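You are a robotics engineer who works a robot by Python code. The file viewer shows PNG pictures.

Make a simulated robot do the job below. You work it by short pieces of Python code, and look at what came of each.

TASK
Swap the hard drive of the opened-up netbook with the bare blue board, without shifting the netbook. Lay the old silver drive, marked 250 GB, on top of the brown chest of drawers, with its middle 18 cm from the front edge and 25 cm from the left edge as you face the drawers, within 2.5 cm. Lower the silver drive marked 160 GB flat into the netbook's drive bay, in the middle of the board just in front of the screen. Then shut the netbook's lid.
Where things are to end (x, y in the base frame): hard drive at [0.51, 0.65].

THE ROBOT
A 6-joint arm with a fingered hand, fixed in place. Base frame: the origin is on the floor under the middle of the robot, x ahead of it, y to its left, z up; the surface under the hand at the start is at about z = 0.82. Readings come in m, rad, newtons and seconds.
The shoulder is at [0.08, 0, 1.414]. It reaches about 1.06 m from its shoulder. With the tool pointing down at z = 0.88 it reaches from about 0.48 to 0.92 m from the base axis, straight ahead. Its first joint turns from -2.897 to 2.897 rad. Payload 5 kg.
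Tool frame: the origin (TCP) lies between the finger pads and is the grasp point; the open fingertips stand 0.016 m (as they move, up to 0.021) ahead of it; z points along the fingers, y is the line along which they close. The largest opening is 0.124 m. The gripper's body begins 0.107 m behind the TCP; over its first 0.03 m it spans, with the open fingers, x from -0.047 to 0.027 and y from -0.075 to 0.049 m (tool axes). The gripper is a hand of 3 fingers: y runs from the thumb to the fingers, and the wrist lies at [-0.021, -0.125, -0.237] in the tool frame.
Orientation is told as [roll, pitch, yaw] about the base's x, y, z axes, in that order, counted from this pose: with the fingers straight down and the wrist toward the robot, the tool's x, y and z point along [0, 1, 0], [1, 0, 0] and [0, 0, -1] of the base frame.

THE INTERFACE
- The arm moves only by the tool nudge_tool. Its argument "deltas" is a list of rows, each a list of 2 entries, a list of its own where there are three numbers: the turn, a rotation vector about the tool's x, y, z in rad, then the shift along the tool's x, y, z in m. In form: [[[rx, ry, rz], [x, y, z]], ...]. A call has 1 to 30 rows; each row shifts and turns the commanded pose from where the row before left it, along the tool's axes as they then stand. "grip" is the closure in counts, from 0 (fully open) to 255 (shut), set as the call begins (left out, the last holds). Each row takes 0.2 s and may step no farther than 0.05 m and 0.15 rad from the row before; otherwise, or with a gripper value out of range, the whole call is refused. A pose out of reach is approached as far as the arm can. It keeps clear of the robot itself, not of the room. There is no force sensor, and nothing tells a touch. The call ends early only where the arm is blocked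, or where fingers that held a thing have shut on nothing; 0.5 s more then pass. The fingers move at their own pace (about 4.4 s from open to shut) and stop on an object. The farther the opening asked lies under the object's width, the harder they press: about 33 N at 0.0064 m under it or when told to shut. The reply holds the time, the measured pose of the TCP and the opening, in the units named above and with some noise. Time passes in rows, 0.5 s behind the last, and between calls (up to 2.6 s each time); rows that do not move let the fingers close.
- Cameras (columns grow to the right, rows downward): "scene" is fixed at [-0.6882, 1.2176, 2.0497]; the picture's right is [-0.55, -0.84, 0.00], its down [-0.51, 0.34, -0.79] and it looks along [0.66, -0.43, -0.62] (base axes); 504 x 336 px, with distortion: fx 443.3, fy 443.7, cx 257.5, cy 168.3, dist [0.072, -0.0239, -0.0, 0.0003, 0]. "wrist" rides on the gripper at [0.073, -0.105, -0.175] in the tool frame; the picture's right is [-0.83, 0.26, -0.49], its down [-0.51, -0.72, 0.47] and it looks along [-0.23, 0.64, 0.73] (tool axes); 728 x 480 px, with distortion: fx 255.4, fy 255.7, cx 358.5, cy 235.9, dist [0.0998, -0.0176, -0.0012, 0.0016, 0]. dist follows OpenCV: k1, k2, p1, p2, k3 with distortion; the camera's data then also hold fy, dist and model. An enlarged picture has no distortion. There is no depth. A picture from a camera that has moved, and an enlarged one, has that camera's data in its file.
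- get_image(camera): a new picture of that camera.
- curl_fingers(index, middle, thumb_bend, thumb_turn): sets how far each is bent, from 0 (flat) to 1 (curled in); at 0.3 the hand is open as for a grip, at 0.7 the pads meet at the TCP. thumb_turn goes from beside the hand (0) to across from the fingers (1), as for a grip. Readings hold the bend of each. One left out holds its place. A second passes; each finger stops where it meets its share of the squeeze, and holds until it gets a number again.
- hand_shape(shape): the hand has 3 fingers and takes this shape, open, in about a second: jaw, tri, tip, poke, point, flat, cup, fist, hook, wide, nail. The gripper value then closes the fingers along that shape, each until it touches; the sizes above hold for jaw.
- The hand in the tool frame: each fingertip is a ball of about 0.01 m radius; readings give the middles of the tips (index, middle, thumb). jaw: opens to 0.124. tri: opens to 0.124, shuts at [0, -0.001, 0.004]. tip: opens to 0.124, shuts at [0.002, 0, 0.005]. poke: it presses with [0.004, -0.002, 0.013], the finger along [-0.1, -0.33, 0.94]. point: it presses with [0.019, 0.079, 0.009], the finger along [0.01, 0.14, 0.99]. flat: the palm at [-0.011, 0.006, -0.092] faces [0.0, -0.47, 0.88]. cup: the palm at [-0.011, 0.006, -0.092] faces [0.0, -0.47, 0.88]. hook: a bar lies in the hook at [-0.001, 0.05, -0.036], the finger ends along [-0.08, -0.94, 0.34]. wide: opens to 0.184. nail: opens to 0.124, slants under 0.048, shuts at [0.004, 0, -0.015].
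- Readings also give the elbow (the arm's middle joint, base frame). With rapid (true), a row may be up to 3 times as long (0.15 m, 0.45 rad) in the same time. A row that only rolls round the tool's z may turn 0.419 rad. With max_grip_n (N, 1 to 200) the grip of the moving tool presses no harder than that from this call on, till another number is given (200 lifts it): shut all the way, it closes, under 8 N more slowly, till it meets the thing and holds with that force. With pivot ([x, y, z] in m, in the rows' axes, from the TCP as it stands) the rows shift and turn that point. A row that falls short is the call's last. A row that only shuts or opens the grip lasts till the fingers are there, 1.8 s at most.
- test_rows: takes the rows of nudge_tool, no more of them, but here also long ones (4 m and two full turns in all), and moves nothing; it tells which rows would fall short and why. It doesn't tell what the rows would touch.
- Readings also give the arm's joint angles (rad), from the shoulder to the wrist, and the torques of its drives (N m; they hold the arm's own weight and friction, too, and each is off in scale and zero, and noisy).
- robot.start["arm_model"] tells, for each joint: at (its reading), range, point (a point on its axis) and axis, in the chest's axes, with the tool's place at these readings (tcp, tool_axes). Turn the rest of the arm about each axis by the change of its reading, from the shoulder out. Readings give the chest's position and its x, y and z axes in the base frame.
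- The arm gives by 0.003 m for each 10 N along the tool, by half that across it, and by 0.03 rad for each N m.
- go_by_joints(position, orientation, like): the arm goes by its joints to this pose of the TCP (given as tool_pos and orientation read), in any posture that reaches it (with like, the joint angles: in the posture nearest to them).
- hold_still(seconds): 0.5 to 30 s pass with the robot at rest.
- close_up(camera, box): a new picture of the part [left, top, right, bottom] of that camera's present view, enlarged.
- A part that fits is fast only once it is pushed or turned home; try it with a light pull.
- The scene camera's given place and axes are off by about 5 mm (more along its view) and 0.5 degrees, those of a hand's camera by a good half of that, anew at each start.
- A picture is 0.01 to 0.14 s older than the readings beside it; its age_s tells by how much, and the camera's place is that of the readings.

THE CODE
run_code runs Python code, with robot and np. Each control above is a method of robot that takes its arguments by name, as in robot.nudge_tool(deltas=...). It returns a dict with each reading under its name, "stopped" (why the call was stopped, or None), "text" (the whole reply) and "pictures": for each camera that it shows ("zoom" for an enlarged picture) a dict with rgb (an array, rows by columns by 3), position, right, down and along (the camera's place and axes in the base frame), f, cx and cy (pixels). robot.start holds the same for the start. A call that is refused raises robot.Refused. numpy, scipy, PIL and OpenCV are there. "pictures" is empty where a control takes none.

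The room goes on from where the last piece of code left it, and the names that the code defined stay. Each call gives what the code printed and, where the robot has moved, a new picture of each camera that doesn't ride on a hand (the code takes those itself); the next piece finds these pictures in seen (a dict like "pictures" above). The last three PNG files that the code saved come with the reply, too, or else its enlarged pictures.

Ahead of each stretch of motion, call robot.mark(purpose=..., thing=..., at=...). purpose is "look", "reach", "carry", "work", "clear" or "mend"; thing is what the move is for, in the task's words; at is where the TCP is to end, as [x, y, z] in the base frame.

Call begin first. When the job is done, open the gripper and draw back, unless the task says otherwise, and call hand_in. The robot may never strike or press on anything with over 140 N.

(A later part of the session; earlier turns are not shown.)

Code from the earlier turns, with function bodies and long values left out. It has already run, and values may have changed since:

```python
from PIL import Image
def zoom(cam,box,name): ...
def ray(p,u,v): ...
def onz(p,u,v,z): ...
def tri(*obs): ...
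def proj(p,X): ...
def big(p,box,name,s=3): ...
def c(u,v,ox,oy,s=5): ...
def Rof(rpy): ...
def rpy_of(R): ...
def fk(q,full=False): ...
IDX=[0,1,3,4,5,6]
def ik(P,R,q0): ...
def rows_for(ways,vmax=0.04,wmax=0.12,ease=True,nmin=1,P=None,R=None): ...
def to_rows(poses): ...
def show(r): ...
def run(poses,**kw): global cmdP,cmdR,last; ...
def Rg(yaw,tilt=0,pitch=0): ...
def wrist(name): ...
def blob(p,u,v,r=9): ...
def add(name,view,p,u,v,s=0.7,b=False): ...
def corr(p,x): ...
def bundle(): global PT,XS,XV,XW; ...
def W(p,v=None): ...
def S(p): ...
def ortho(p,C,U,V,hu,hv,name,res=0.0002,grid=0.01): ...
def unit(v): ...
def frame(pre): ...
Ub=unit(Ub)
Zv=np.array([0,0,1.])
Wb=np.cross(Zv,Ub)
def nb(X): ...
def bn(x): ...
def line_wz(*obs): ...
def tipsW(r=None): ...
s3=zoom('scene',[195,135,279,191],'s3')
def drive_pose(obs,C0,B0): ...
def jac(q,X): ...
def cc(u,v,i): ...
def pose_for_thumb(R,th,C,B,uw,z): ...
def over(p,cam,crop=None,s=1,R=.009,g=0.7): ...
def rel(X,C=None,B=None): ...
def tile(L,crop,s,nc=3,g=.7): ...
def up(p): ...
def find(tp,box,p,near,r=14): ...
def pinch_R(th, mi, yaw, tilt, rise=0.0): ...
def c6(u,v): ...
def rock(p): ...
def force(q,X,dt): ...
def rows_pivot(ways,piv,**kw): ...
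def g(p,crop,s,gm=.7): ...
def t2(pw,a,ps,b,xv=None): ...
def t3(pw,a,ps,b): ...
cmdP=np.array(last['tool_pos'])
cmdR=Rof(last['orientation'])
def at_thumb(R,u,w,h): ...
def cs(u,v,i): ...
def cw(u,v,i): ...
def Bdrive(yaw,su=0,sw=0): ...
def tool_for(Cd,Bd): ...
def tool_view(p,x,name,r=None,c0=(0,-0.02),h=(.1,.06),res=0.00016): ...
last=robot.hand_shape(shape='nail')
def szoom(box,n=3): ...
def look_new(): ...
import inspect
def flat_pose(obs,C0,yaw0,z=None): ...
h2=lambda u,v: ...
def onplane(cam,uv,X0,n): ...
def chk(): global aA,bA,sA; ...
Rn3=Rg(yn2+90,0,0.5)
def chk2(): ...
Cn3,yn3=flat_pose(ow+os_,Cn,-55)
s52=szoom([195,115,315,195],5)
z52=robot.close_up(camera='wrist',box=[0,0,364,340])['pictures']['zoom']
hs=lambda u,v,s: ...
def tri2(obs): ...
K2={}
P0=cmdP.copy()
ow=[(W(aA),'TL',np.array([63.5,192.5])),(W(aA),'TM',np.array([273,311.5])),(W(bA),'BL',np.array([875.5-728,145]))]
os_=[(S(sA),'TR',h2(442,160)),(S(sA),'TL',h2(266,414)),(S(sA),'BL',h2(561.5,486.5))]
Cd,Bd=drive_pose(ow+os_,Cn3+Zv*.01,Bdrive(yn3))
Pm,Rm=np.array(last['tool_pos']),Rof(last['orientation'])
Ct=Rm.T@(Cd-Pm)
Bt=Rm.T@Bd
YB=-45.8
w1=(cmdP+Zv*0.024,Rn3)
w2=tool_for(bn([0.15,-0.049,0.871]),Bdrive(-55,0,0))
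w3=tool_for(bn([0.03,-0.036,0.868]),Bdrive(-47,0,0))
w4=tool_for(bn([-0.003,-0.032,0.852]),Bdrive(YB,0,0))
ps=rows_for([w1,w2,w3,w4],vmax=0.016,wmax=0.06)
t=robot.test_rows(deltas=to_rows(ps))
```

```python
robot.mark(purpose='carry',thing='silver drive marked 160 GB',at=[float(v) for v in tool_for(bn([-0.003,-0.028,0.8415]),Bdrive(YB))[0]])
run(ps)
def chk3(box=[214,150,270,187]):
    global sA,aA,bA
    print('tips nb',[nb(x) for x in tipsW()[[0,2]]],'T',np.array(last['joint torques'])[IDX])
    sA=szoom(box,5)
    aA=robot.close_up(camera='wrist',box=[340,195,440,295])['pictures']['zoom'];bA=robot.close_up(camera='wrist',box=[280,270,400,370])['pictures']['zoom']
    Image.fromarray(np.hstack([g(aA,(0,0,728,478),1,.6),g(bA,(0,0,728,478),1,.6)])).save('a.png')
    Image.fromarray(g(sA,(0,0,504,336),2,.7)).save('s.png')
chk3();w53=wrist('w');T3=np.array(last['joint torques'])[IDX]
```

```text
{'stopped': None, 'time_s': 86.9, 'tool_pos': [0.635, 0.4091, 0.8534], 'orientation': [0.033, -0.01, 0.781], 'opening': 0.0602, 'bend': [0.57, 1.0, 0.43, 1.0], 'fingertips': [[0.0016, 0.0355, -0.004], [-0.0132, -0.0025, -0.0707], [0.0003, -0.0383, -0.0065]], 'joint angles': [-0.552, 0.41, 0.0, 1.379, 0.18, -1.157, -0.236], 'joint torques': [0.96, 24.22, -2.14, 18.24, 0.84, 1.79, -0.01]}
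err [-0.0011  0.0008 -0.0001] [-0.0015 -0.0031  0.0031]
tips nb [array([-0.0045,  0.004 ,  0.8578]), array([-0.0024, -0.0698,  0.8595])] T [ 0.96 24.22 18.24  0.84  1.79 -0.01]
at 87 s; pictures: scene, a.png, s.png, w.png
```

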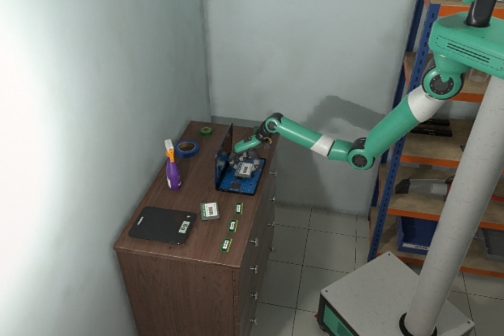

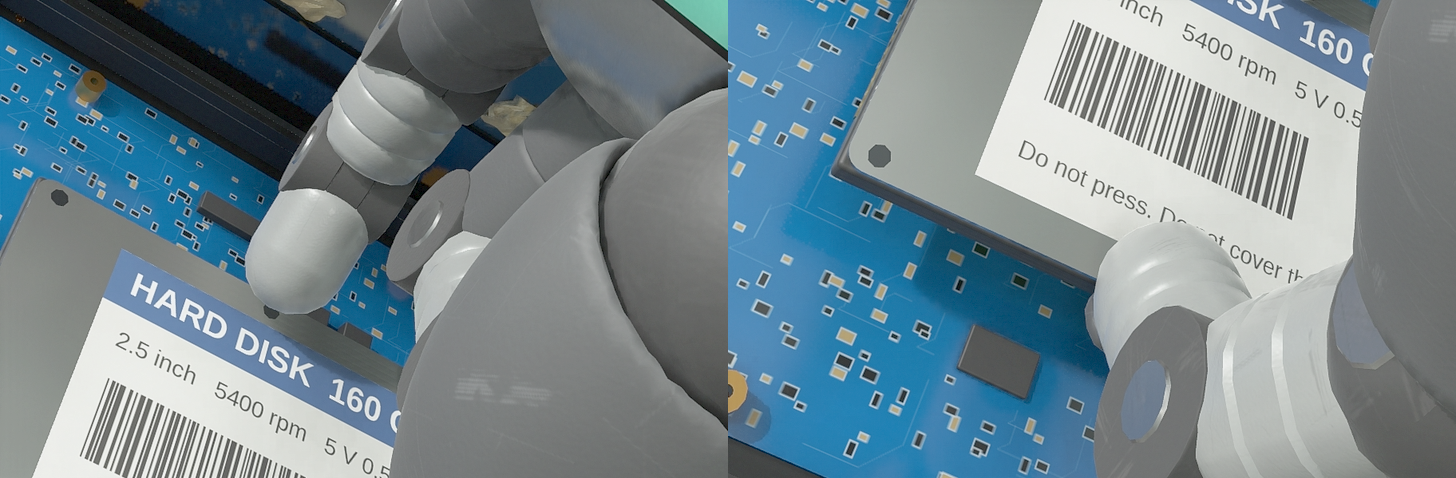

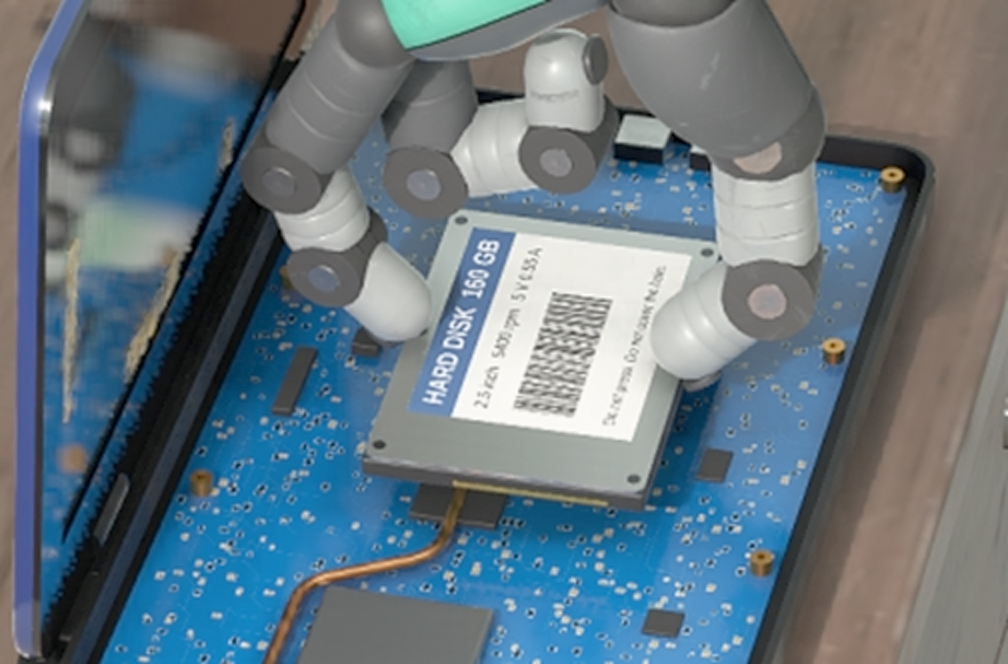

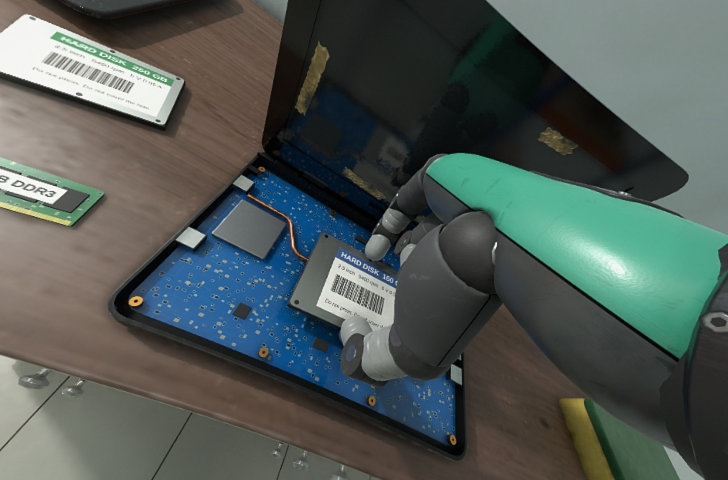

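```python
ow=[(W(aA),'TL',np.array([59,197])),(W(aA),'TM',np.array([271,312])),(W(bA),'BL',np.array([879.5-728,156]))]
os_=[(S(sA),'TR',h2(461,220)),(S(sA),'TL',h2(379,444)),(S(sA),'BL',h2(633.5,479)),(S(sA),'BR',h2(707,253))]
Cd,Bd=drive_pose(ow+os_,bn([-0.003,-0.032,0.852]),Bdrive(YB));print(nb(Cd))
Pm,Rm=np.array(last['tool_pos']),Rof(last['orientation'])
Ct=Rm.T@(Cd-Pm);Bt=Rm.T@Bd;print(Ct,Bt)
for k,su,wu in [('PIP hub',(280,181),(381,22)),('DIP hub',(323,277),(299,147)),('k1',(202,478),(93,81))]:
    X,e=tri2([(S(sA),h2(*su)),(W(aA),np.array(wu,float))]);print(k,Rm.T@(X-Pm),nb(X),e)
print('knuckle edge',nb(onplane(S(sA),h2(242,175),bn([-0.018,0,0.9]),Ub)),nb(onplane(S(sA),h2(266,122),bn([0.0,0,0.9]),Ub)))
for k,uv in [('k4',(892,174)),('k5',(834,346)),('k6',(762,558)),('k1',(202,478))]: print(k,nb(onplane(S(sA),h2(*uv),np.array([0,0,0.835]),Zv)))
```

```text
drive [0.6321 0.4085 0.8531] yaw -44.363237633372535 slopes deg [ 0.4897 -0.6449] res 1.6933576000852497
[-0.0043 -0.0338  0.8531]
[ 0.0016 -0.0024  0.0003] [[-0.999   0.0147  0.0417]
 [ 0.0156  0.9997  0.0211]
 [-0.0414  0.0218 -0.9989]]
PIP hub [ 0.0172  0.059  -0.0475] [-0.0189  0.0269  0.902 ] [1.99, 1.99]
DIP hub [ 0.0146  0.0495 -0.02  ] [-0.0171  0.0177  0.8744] [0.94, 0.94]
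k1 [0.0483 0.0719 0.0197] [-0.0523  0.0402  0.8361] [0.11, 0.11]
knuckle edge [-0.018   0.0373  0.9037] [0.     0.0362 0.9069]
k4 [ 0.1084 -0.0977  0.835 ]
k5 [ 0.0349 -0.0983  0.835 ]
k6 [-0.0503 -0.0989  0.835 ]
k1 [-0.0509  0.0407  0.835 ]
at 87 s; pictures: none, as the robot has not moved
```

```python
Pt,Rt=tool_for(bn([-0.002,-0.027,0.8425]),Bdrive(YB+0.3,0,-0.3))
print(Pt-cmdP,rpy_of(Rt))
ps=rows_for([(Pt+Zv*0.004,Rt),(Pt,Rt)],vmax=0.004,wmax=0.03)
run(ps);chk3();print(np.array(last['joint torques'])[IDX]-T3)
```

```text
[ 0.0054  0.0039 -0.0106] [ 0.0416 -0.0159  0.7611]
{'stopped': None, 'time_s': 88.6, 'tool_pos': [0.6419, 0.4119, 0.8439], 'orientation': [0.037, -0.016, 0.765], 'opening': 0.0602, 'bend': [0.57, 1.0, 0.43, 1.0], 'fingertips': [[0.0024, 0.0364, -0.0057], [-0.0132, -0.0025, -0.0707], [0.0003, -0.0383, -0.0065]], 'joint angles': [-0.552, 0.422, 0.0, 1.33, 0.178, -1.112, -0.229], 'joint torques': [1.5, 23.28, -2.15, 15.34, 0.26, 1.23, -0.03]}
err [ 0.0004 -0.0003  0.0011] [-0.0033 -0.0033  0.0039]
tips nb [array([-0.0019,  0.0118,  0.8503]), array([-0.0002, -0.0629,  0.8498])] T [ 1.5  23.28 15.34  0.26  1.23 -0.03]
[ 0.54 -0.94 -2.9  -0.58 -0.56 -0.02]
at 89 s; pictures: scene, a.png, s.png
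```

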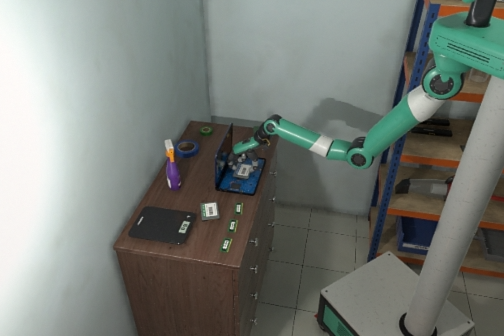

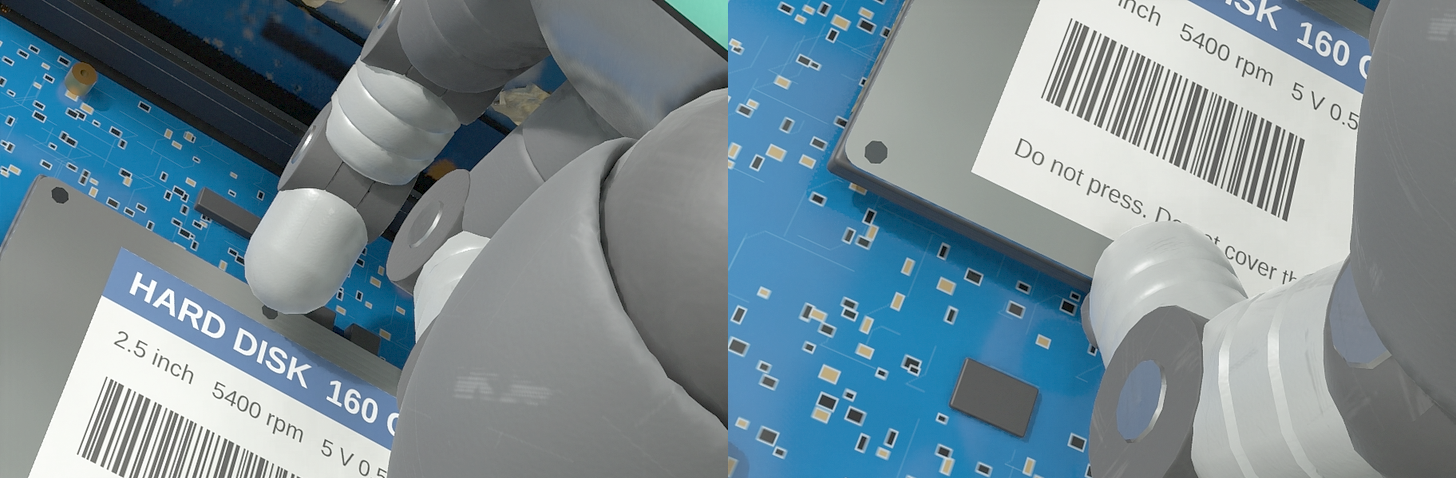

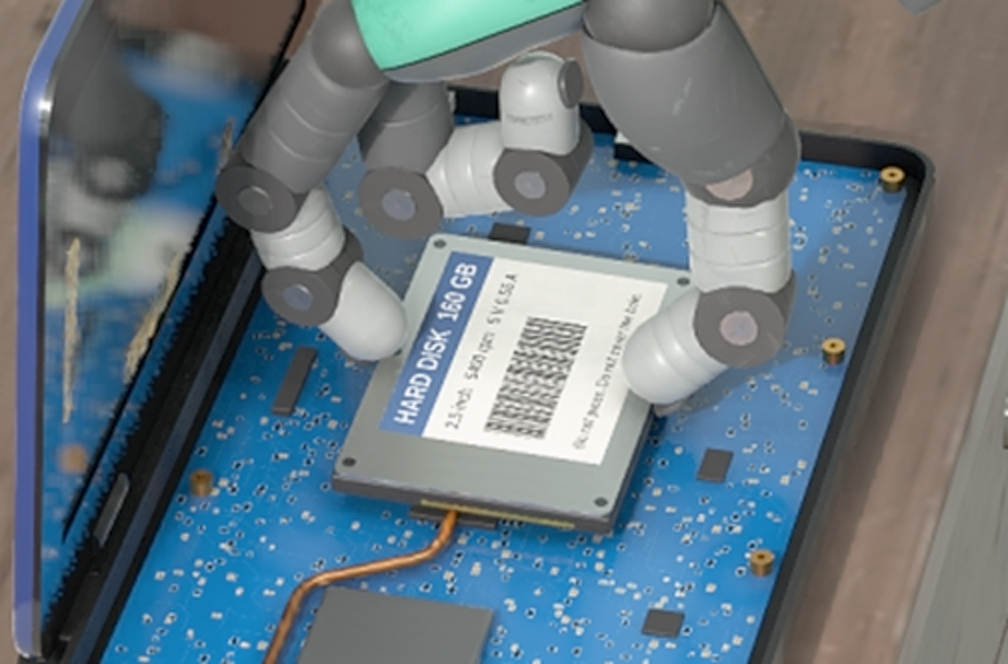

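```python
ow=[(W(aA),'TL',np.array([60,195])),(W(aA),'TM',np.array([269,312])),(W(bA),'BL',np.array([875.5-728,152]))]
os_=[(S(sA),'TR',h2(440,243.5)),(S(sA),'TL',h2(348.5,462)),(S(sA),'BL',h2(600.5,502)),(S(sA),'BR',h2(683,281.5))]
Cd,Bd=drive_pose(ow+os_,bn([-0.003,-0.027,0.843]),Bdrive(YB));print(nb(Cd))
print('tips in drive',(tipsW()-Cd)@Bd)
piv=np.array([0.0,-0.0422,-0.004])
print('piv now',nb(cmdP+cmdR@piv))
ud,wd,zd=nb(Cd)
Rp=lambda a:Rg(YB+90,0,-a)
print(Rp(32)@np.array([0,1,0]))
zp=0.8503
ps1=[(cmdP+Zv*0.0015,cmdR),(cmdP+Zv*0.003,cmdR)]
ps2=[(p-r@piv,r) for p,r in rows_for([(bn([ud,wd-0.042,zp]),Rp(14)),(bn([ud,wd-0.039,zp]),Rp(30))],vmax=0.006,wmax=0.11,P=ps1[-1][0]+cmdR@piv,R=cmdR)]
ps3=[(p-r@piv,r) for p,r in rows_for([(bn([ud,-0.043,zp]),Rp(33))],vmax=0.006,wmax=0.11,P=ps2[-1][0]+ps2[-1][1]@piv,R=ps2[-1][1])]
print(robot.test_rows(deltas=to_rows(ps1+ps2+ps3))['text'])
```

```text
drive [0.6396 0.4126 0.8432] yaw -45.828641399285424 slopes deg [-0.6708  0.1769] res 2.4928345013563273
[-0.002  -0.0257  0.8432]
tips in drive [[-0.      0.0375  0.0069]
 [ 0.017  -0.0023  0.071 ]
 [ 0.0017 -0.0372  0.0067]]
piv now [-0.0006 -0.0668  0.8461]
[0.608  0.5912 0.5299]
every row is in reach
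fingertips at the last pose, as now bent (base frame): [[0.672, 0.448, 0.894], [0.634, 0.39, 0.928], [0.629, 0.403, 0.854]]
at 89 s; pictures: scene
```

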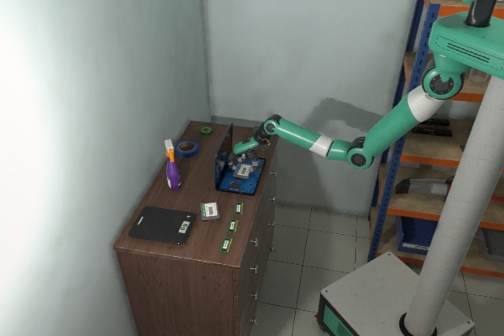

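```python
ps1=[(cmdP+Zv*0.0015-Wb*0.0005,cmdR),(cmdP+Zv*0.0035-Wb*0.0015,cmdR)]
ps2=[(p-r@piv,r) for p,r in rows_for([(bn([ud,wd-0.0435,zp]),Rp(14)),(bn([ud,wd-0.040,zp]),Rp(30))],vmax=0.006,wmax=0.11,P=ps1[-1][0]+cmdR@piv,R=cmdR)]
robot.mark(purpose='work',thing='silver drive marked 160 GB',at=[float(v) for v in ps3[-1][0]])
run(ps1+ps2,grip=125);chk3()
```

```text
{'stopped': None, 'time_s': 91.4, 'tool_pos': [0.6376, 0.4134, 0.8671], 'orientation': [0.0, -0.524, 0.773], 'opening': 0.0633, 'bend': [0.52, 0.93, 0.47, 1.0], 'fingertips': [[0.0002, 0.0412, -0.0019], [-0.0134, -0.0051, -0.0573], [0.0003, -0.0431, -0.0031]], 'joint angles': [-0.531, 0.159, 0.0, 1.522, 0.422, -0.564, -0.461], 'joint torques': [0.9, 18.15, -2.07, 18.72, 0.88, 2.28, 0.11]}
err [-0.001   0.0018 -0.0008] [ 0.0003 -0.0003  0.0016]
tips nb [array([-0.0042,  0.0082,  0.8894]), array([-0.0042, -0.0654,  0.8482])] T [ 0.9  18.15 18.72  0.88  2.28  0.11]
at 91 s; pictures: scene, a.png, s.png
```

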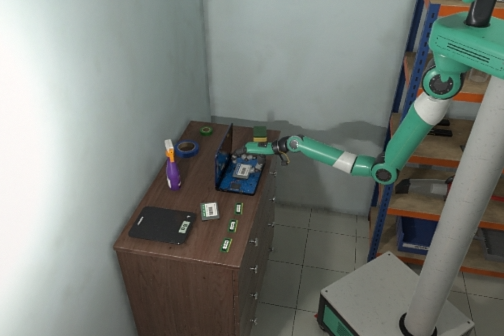

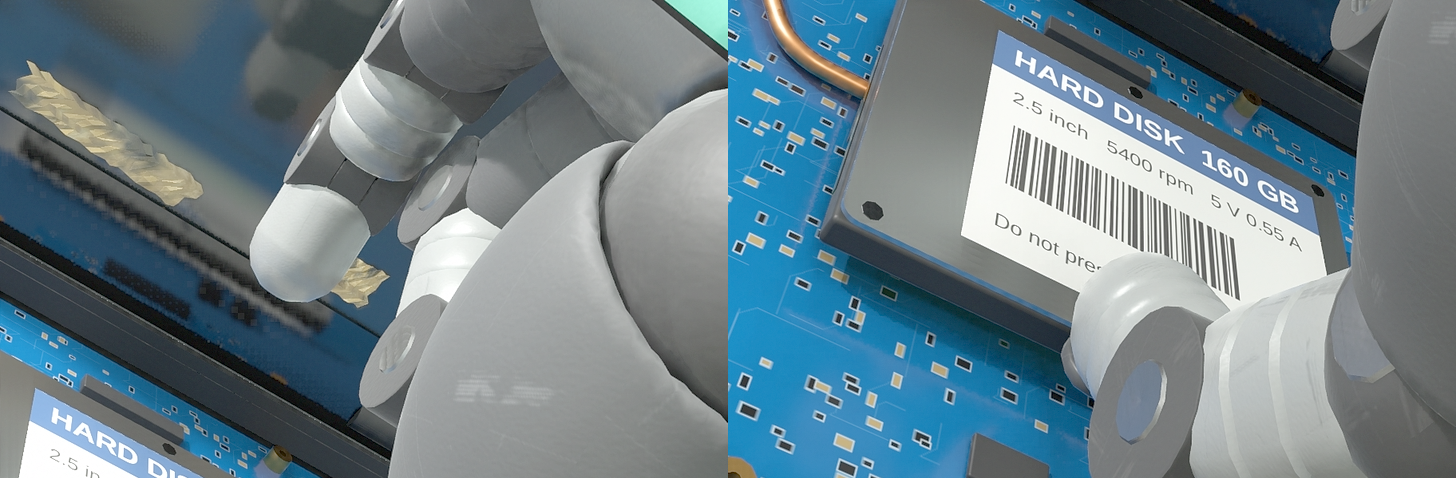

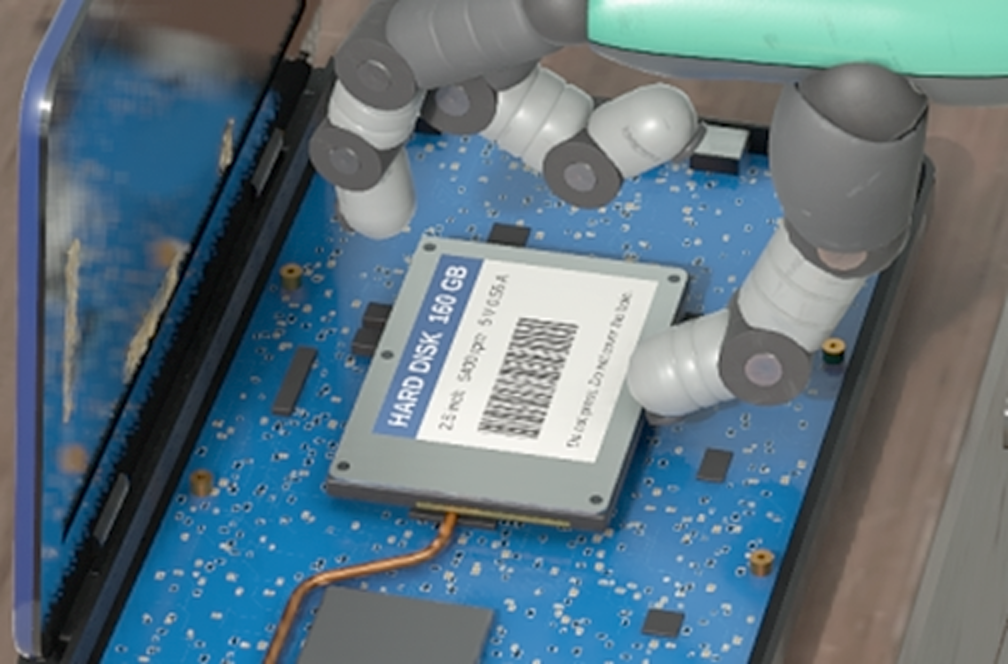

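```python
ow=[(W(bA),'TR',np.array([1317-728,190])),(W(bA),'TM',np.array([1135-728,92])),(W(bA),'BL',np.array([873-728,211]))]
os_=[(S(sA),'TR',h2(429,246.5)),(S(sA),'TL',h2(343,466)),(S(sA),'BL',h2(595.5,499)),(S(sA),'BR',h2(675,278.5)),(S(sA),'TM',h2(387.5,354.5))]
Cd2,Bd2=drive_pose(ow+os_,Cd,Bdrive(YB));print(nb(Cd2))
print('tips in drive',(tipsW()-Cd2)@Bd2)
for k,su,wu in [('k2',(291,270),(1249-728,99)),('TM',(387.5,354.5),(1135-728,92)),('TR',(429,246.5),(1317-728,190)),('BL',(595.5,499),(873-728,211))]:
    X,e=tri2([(S(sA),h2(*su)),(W(bA),np.array(wu,float))]);print(k,nb(X),e)
```

```text
drive [0.6396 0.4136 0.8425] yaw -44.40307591560918 slopes deg [-0.24   -0.1096] res 1.4678397197581887
[-0.0027 -0.025   0.8425]
tips in drive [[-0.0009  0.0331  0.0469]
 [ 0.011  -0.035   0.0717]
 [-0.0025 -0.0404  0.0057]]
k2 [0.0325 0.041  0.8356] [0.88, 0.88]
TM [-0.0035  0.0063  0.8427] [0.33, 0.33]
TR [0.0414 0.0073 0.8427] [0.47, 0.47]
BL [-0.0467 -0.057   0.8425] [0.26, 0.26]
at 91 s; pictures: none, as the robot has not moved
```

```python
ps3=[(p-r@piv,r) for p,r in rows_for([(bn([ud-0.0015,-0.0425,zp]),Rp(33))],vmax=0.006,wmax=0.11,P=cmdP+cmdR@piv,R=cmdR)]
run(ps3);chk3();rock(szoom([195,135,279,191],3))
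```

```text
{'stopped': None, 'time_s': 92.9, 'tool_pos': [0.6522, 0.4288, 0.8689], 'orientation': [0.002, -0.569, 0.772], 'opening': 0.0633, 'bend': [0.52, 0.93, 0.47, 1.0], 'fingertips': [[0.0002, 0.0412, -0.0019], [-0.0134, -0.0051, -0.0573], [0.0003, -0.0431, -0.0031]], 'joint angles': [-0.538, 0.197, 0.0, 1.449, 0.485, -0.485, -0.518], 'joint torques': [0.95, 19.52, -2.34, 17.96, 0.88, 2.29, 0.11]}
err [-0.0013  0.0007 -0.001 ] [-0.0036  0.0062  0.0016]
tips nb [array([-0.0051,  0.0284,  0.8927]), array([-0.0051, -0.0433,  0.8483])] T [ 0.95 19.52 17.96  0.88  2.29  0.11]
front-left (array([0. , 5.8]), 0.95) front-right (array([-1.,  6.]), 0.96) rear-left (array([0. , 0.2]), 0.98)
at 93 s; pictures: scene, a.png, s.png
```

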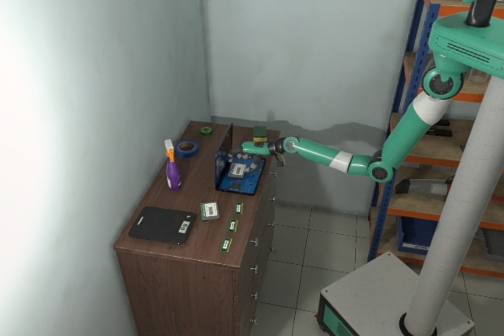

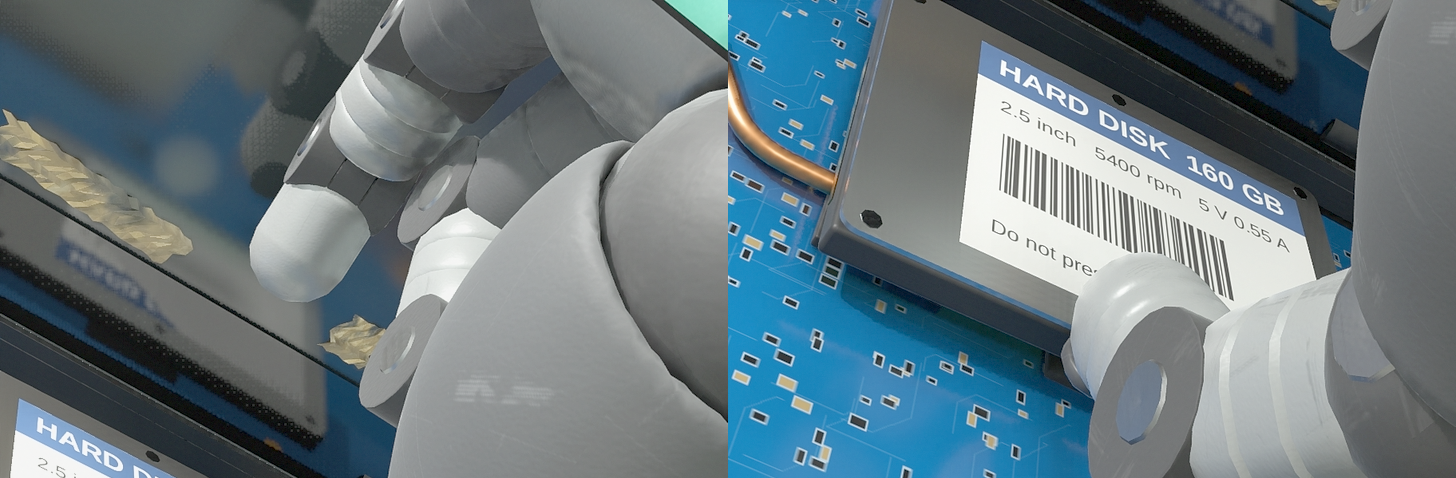

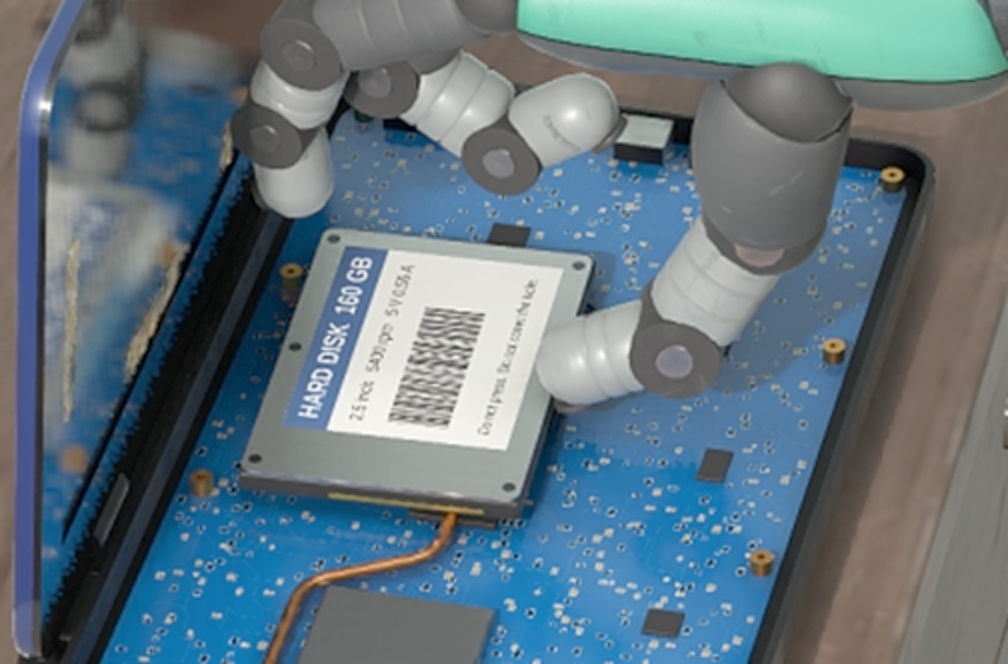

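```python
ow=[(W(bA),'TR',np.array([1299.5-728,192])),(W(bA),'TM',np.array([1119-728,99.5])),(W(bA),'BL',np.array([871-728,219]))]
os_=[(S(sA),'TR',h2(333,238.5)),(S(sA),'TL',h2(255,458.5)),(S(sA),'BL',h2(509,487)),(S(sA),'BR',h2(578.5,265.5)),(S(sA),'TM',h2(295,346.5))]
Cd3,Bd3=drive_pose(ow+os_,Cd,Bdrive(YB));print(nb(Cd3))
Co=np.mean([PT[k] for k in PT if k[0]=='o'],0);print('old',Co,nb(Co))
s54=szoom([195,135,279,191],4)
Image.fromarray(np.hstack([g(s3,(60,40,460,332),1.8,.7),g(s54,(60,40,460,332),1.8,.7)])).save('cmp.png')
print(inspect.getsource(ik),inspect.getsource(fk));print(robot.start['arm_model'])
```

```text
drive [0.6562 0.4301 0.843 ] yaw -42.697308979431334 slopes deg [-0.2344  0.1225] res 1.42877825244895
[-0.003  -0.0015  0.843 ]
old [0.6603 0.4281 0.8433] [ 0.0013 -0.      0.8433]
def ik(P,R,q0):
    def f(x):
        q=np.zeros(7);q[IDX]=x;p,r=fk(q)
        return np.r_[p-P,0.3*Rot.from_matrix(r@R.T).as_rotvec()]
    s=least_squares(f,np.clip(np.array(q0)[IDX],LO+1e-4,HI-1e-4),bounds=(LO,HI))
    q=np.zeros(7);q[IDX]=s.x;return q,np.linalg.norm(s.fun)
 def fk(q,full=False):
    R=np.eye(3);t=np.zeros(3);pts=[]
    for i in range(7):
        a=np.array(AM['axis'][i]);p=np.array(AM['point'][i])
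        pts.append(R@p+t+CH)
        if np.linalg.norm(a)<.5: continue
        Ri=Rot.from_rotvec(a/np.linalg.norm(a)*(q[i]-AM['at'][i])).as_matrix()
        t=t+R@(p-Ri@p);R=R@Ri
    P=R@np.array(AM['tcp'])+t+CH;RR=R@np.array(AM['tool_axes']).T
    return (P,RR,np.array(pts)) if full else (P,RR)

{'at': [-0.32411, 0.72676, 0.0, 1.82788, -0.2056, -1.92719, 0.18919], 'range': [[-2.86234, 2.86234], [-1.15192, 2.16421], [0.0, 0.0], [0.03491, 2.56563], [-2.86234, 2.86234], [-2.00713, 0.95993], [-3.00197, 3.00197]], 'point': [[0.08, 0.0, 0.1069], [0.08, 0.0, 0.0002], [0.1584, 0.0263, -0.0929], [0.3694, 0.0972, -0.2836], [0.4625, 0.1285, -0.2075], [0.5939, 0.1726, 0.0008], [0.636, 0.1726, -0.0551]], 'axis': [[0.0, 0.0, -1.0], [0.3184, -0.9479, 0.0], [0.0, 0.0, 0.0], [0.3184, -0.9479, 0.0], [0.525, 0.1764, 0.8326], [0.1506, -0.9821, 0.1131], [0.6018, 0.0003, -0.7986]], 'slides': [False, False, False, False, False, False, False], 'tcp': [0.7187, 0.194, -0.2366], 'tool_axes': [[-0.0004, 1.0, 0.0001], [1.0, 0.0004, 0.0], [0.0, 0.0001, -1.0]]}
at 93 s; pictures: cmp.png
```

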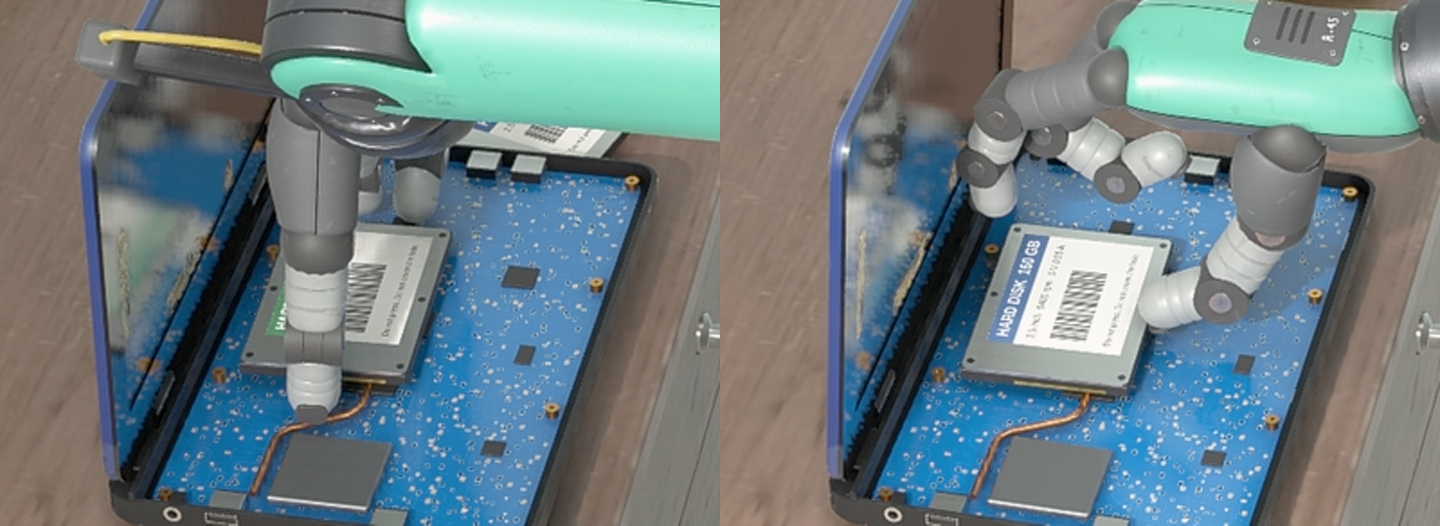

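```python
pivI=np.array([0.0002,0.0412,-0.0019])
UL=-0.011
def lidpt(phi,r=0.154,off=0.013):
    a=np.radians(phi);return bn([UL,0.057-r*np.sin(a)+off*np.cos(a),0.845+r*np.cos(a)+off*np.sin(a)])
I0=nb(cmdP+cmdR@pivI);print(I0)
ways=[(bn([I0[0],I0[1]-0.008,I0[2]+0.003]),Rp(33)),(bn([I0[0]-.001,0.006,0.925]),Rp(31)),(bn([-0.008,0.004,0.995]),Rp(24)),(bn([UL,0.02,1.034]),Rp(19)),(bn([UL,0.048,1.043]),Rp(17)),(bn([UL,0.069,1.03]),Rp(15)),(bn([UL,0.069,1.001]),Rp(15))]
ps=rows_pivot(ways,pivI,vmax=0.02,wmax=0.08)
arc=[(lidpt(f)-Rp(15)@pivI,Rp(15)) for f in range(5,91,12)]
print(len(ps),robot.test_rows(deltas=to_rows(ps+arc))['text'])
for p,r in ps: print(nb(p+r@pivI),nb(p+r@np.array([0,.054,-.019]))[1]+.011,nb(p+r@np.array([0,.063,-.047]))[1]+.012)
q=last['joint angles']
for p,r in ps[::3]+arc:
    q,e=ik(p,r,q);print(q.round(2),round(e,4),[nb(x).round(2) for x in fk(q,True)[2][[3,5]]])
```

```text
[-0.0037  0.0286  0.894 ]
14 every row is in reach
fingertips at the last pose, as now bent (base frame): [[0.582, 0.37, 0.861], [0.549, 0.32, 0.902], [0.524, 0.314, 0.84]]
[-0.0037  0.0231  0.896 ] 0.03549450862520802 0.028792650770689262
[-0.004   0.0155  0.9068] 0.028153684523874182 0.02179996568010982
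[-0.0046  0.0064  0.9242] 0.019555394626569734 0.013820627153162783
[-0.0056  0.0055  0.9437] 0.01932272508108828 0.014554978646580778
[-0.0065  0.0049  0.9633] 0.019485093566323962 0.01570744217606643
[-0.0074  0.0043  0.9829] 0.019643270118380043 0.01686130804900746
[-0.0085  0.0069  1.002 ] 0.02291991351837084 0.021209302139397472
[-0.0099  0.0143  1.0201] 0.03119152998336976 0.030670333107536335
[-0.011   0.0243  1.0354] 0.0419876048157085 0.042540546243750976
[-0.011   0.043   1.0414] 0.061153879575068876 0.06239226247203897
[-0.011   0.0603  1.0354] 0.07891362674944784 0.08093334240068956
[-0.011   0.069   1.0206] 0.08793805711756003 0.09038445628858807
[-0.011   0.069   1.0069] 0.08793805711756003 0.09038445628858807
[-0.011  0.069  1.001] 0.08793805711756003 0.09038445628858807
[-0.53  0.18  0.    1.47  0.49 -0.49 -0.52] 0.0 [array([-0.07, -0.6 ,  1.01]), array([ 0.02, -0.24,  1.  ])]
[-0.53  0.17  0.    1.67  0.34 -0.72 -0.36] 0.0 [array([-0.07, -0.61,  1.01]), array([ 0.02, -0.25,  1.07])]
[-0.55  0.25  0.    1.79  0.23 -1.01 -0.24] 0.0 [array([-0.06, -0.58,  1.02]), array([ 0.01, -0.24,  1.15])]
[-0.57  0.43  0.    1.71  0.17 -1.2  -0.18] 0.0 [array([-0.06, -0.51,  1.05]), array([ 0.01, -0.19,  1.22])]
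[-0.58  0.48  0.    1.56  0.16 -1.14 -0.19] 0.0 [array([-0.05, -0.49,  1.06]), array([ 0.01, -0.15,  1.19])]
[-0.58  0.44  0.    1.59  0.17 -1.14 -0.19] 0.0 [array([-0.06, -0.51,  1.06]), array([ 0.01, -0.16,  1.18])]
[-0.57  0.37  0.    1.7   0.17 -1.17 -0.19] 0.0 [array([-0.06, -0.53,  1.04]), array([ 0.01, -0.2 ,  1.18])]
[-0.56  0.29  0.    1.78  0.18 -1.18 -0.2 ] 0.0 [array([-0.06, -0.56,  1.03]), array([ 0.01, -0.23,  1.17])]
[-0.54  0.22  0.    1.84  0.2  -1.17 -0.22] 0.0 [array([-0.07, -0.59,  1.02]), array([ 0.01, -0.26,  1.15])]
[-0.53  0.14  0.    1.87  0.21 -1.13 -0.24] 0.0 [array([-0.07, -0.62,  1.01]), array([ 0.01, -0.28,  1.13])]
[-0.52  0.08  0.    1.88  0.22 -1.08 -0.26] 0.0 [array([-0.08, -0.64,  1.  ]), array([ 0.01, -0.3 ,  1.11])]
[-0.51  0.04  0.    1.85  0.24 -1.01 -0.29] 0.0 [array([-0.08, -0.66,  1.  ]), array([ 0.01, -0.31,  1.08])]
[-0.51  0.01  0.    1.79  0.26 -0.93 -0.32] 0.0 [array([-0.09, -0.67,  1.  ]), array([ 0.01, -0.32,  1.05])]
at 93 s; pictures: scene
```

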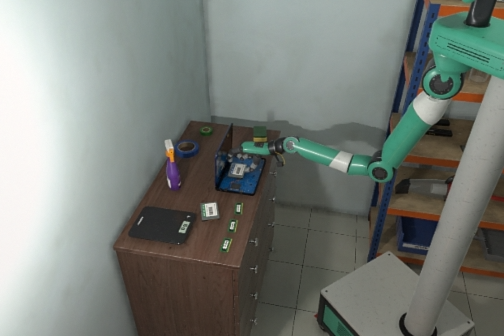

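```python
robot.mark(purpose='reach',thing="netbook's lid",at=[float(v) for v in ps[-1][0]])
run(ps)
T4=np.array(last['joint torques'])[IDX]
def chk4():
    global sA,sR,wA
    print('tips nb',[nb(x) for x in tipsW()[[0,2]]],'T',np.array(last['joint torques'])[IDX])
    sR=szoom([195,135,279,191],3);rock(sR)
    sA=szoom([180,105,315,195],3);Image.fromarray(g(sA,(0,0,504,336),2,.7)).save('s.png');wA=wrist('w')
chk4()
s55=szoom([214,150,270,187],5);Image.fromarray(g(s55,(0,0,504,336),2,.7)).save('a.png')
```

```text
{'stopped': None, 'time_s': 96.0, 'tool_pos': [0.6708, 0.4587, 0.9892], 'orientation': [-0.002, -0.261, 0.775], 'opening': 0.0633, 'bend': [0.52, 0.93, 0.47, 1.0], 'fingertips': [[0.0002, 0.0412, -0.0019], [-0.0134, -0.0051, -0.0573], [0.0003, -0.0431, -0.0031]], 'joint angles': [-0.588, 0.471, 0.0, 1.55, 0.159, -1.127, -0.187], 'joint torques': [1.28, 25.42, -1.91, 16.75, 0.9, 2.15, -0.03]}
err [-0.0024  0.0012  0.0007] [-0.0019 -0.0008  0.003 ]
tips nb [array([-0.0137,  0.0682,  1.0017]), array([-0.0135, -0.0136,  0.9811])] T [ 1.28 25.42 16.75  0.9   2.15 -0.03]
front-left (array([0., 6.]), 0.97) front-right (array([-1.,  6.]), 0.98) rear-left (array([0. , 0.2]), 0.98)
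at 96 s; pictures: scene, s.png, w.png, a.png
```

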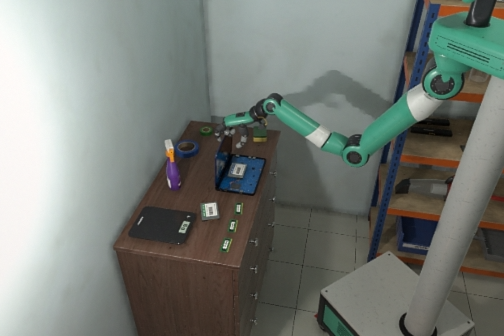

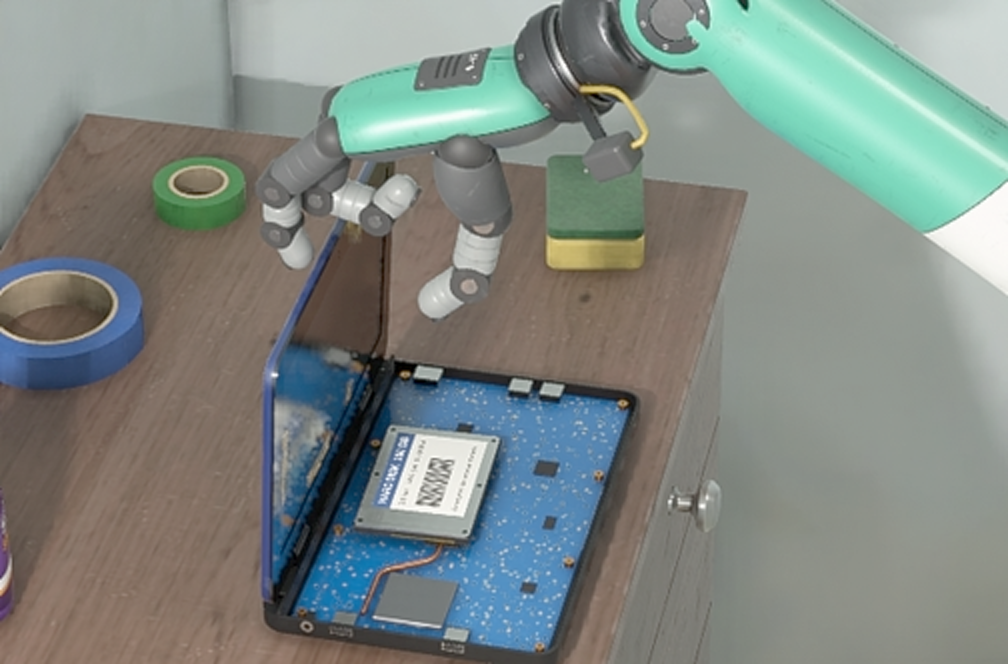

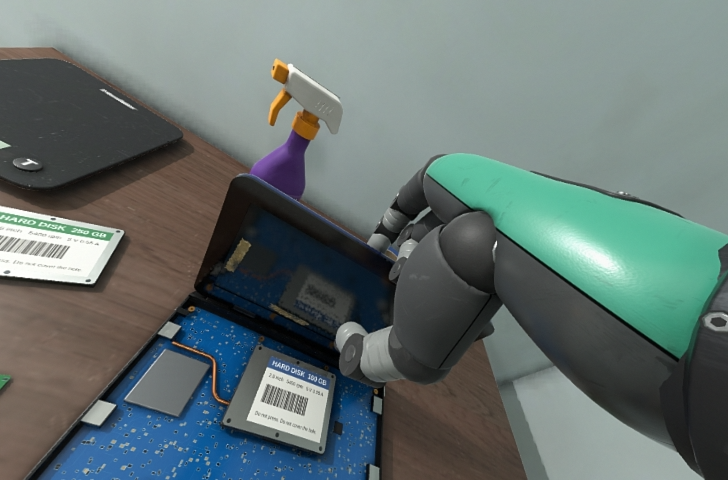

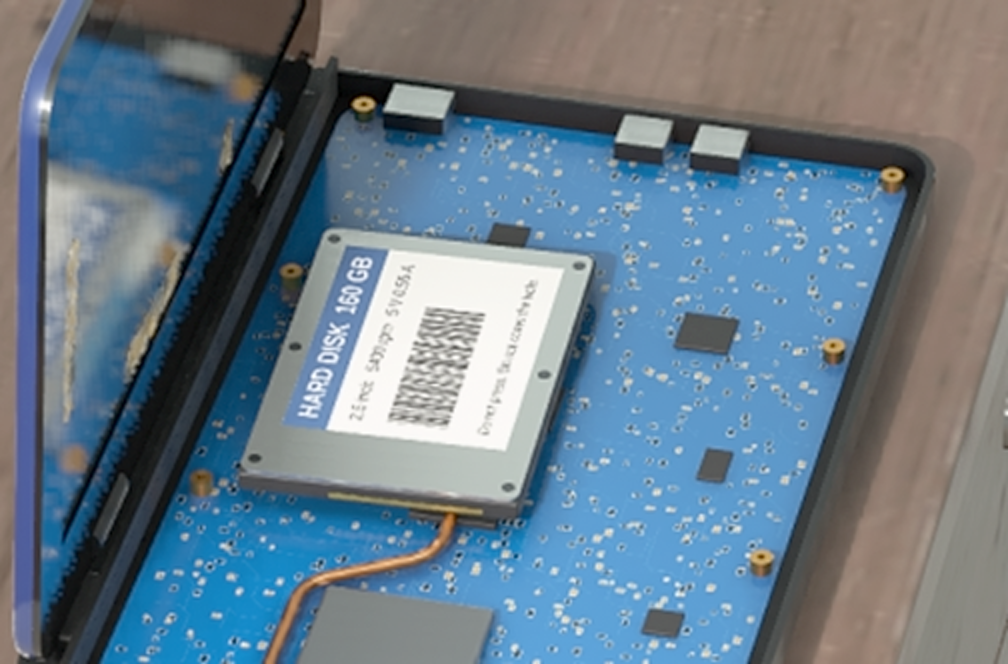

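```python
lp=lambda f,r=0.153:(lidpt(f,r)-Rp(15)@pivI,Rp(15))
robot.mark(purpose='work',thing="netbook's lid",at=[float(v) for v in lp(90)[0]])
run([lp(f) for f in (2,3.7,5.4,7)])
chk4();print(np.array(last['joint torques'])[IDX]-T4)
```

```text
{'stopped': None, 'time_s': 97.3, 'tool_pos': [0.6602, 0.4471, 0.9844], 'orientation': [-0.003, -0.261, 0.778], 'opening': 0.0636, 'bend': [0.51, 0.93, 0.47, 1.0], 'fingertips': [[0.0009, 0.0422, -0.0022], [-0.0134, -0.0051, -0.0573], [0.0003, -0.0431, -0.0031]], 'joint angles': [-0.581, 0.429, 0.0, 1.606, 0.166, -1.141, -0.192], 'joint torques': [1.7, 23.1, -1.77, 16.51, 0.39, 1.48, 0.05]}
err [-0.0002  0.002  -0.0015] [-0.0026 -0.0015  0.0058]
tips nb [array([-0.0136,  0.0534,  0.9974]), array([-0.0124, -0.0293,  0.9763])] T [ 1.7  23.1  16.51  0.39  1.48  0.05]
front-left (array([0., 6.]), 0.97) front-right (array([-1.,  6.]), 0.98) rear-left (array([0. , 0.2]), 0.98)
[ 0.42 -2.32 -0.24 -0.51 -0.67  0.08]
at 97 s; pictures: scene, s.png, w.png
```

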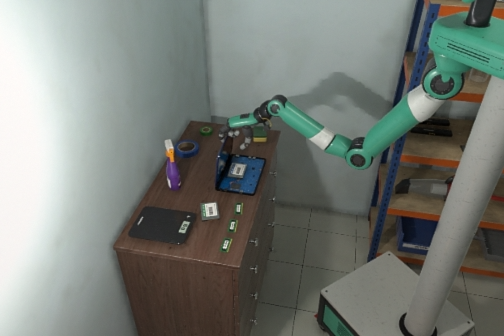

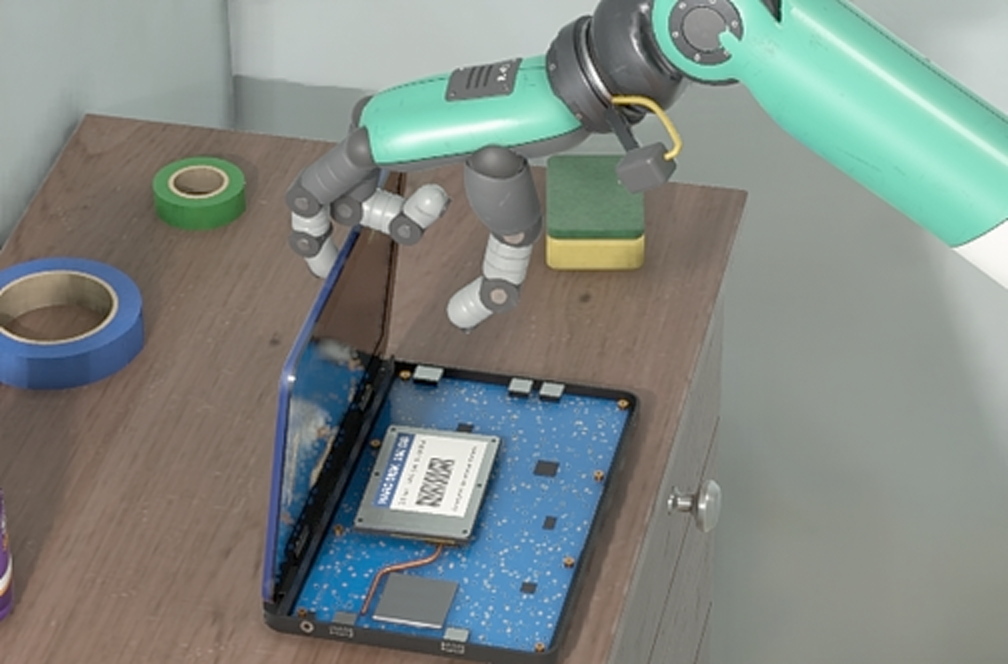

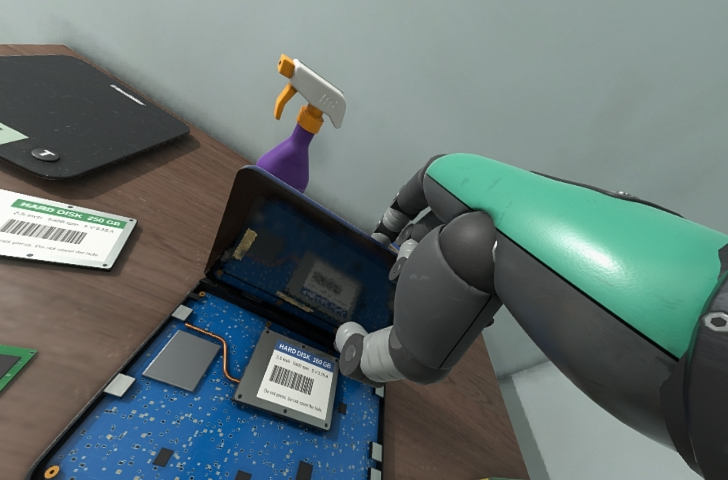

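```python
run([lp(f) for f in (8.5,11,14.5,18.5,23,28,33,38,43,47,50)])
chk4();print(np.array(last['joint torques'])[IDX]-T4)
ortho(S(dict(sR,rgb=g(sR,(0,0,504,332),1,.7))),bn([-.139,-0.02,0.92]),-Wb,Zv,0.11,0.11,'o1',res=0.00025);
```

```text
{'stopped': None, 'time_s': 99.9, 'tool_pos': [0.5868, 0.3738, 0.9402], 'orientation': [-0.003, -0.264, 0.775], 'opening': 0.064, 'bend': [0.53, 0.93, 0.47, 1.0], 'fingertips': [[0.0006, 0.0401, -0.0007], [-0.0134, -0.0051, -0.0573], [0.0003, -0.0431, -0.0031]], 'joint angles': [-0.536, 0.164, 0.0, 1.862, 0.204, -1.14, -0.237], 'joint torques': [1.67, 17.79, -2.15, 16.57, 0.59, 1.68, -0.01]}
err [ 0.0003  0.0006 -0.0006] [-0.0005 -0.0036  0.0028]
tips nb [array([-0.0118, -0.052 ,  0.9513]), array([-0.0112, -0.133 ,  0.9319])] T [ 1.67 17.79 16.57  0.59  1.68 -0.01]
front-left (array([0. , 5.8]), 0.93) front-right (array([-12. ,   4.8]), 0.49) rear-left (array([0.2, 0.4]), 0.89)
[ 0.39 -7.63 -0.18 -0.31 -0.47  0.02]
at 100 s; pictures: scene, s.png, w.png, o1.png
```

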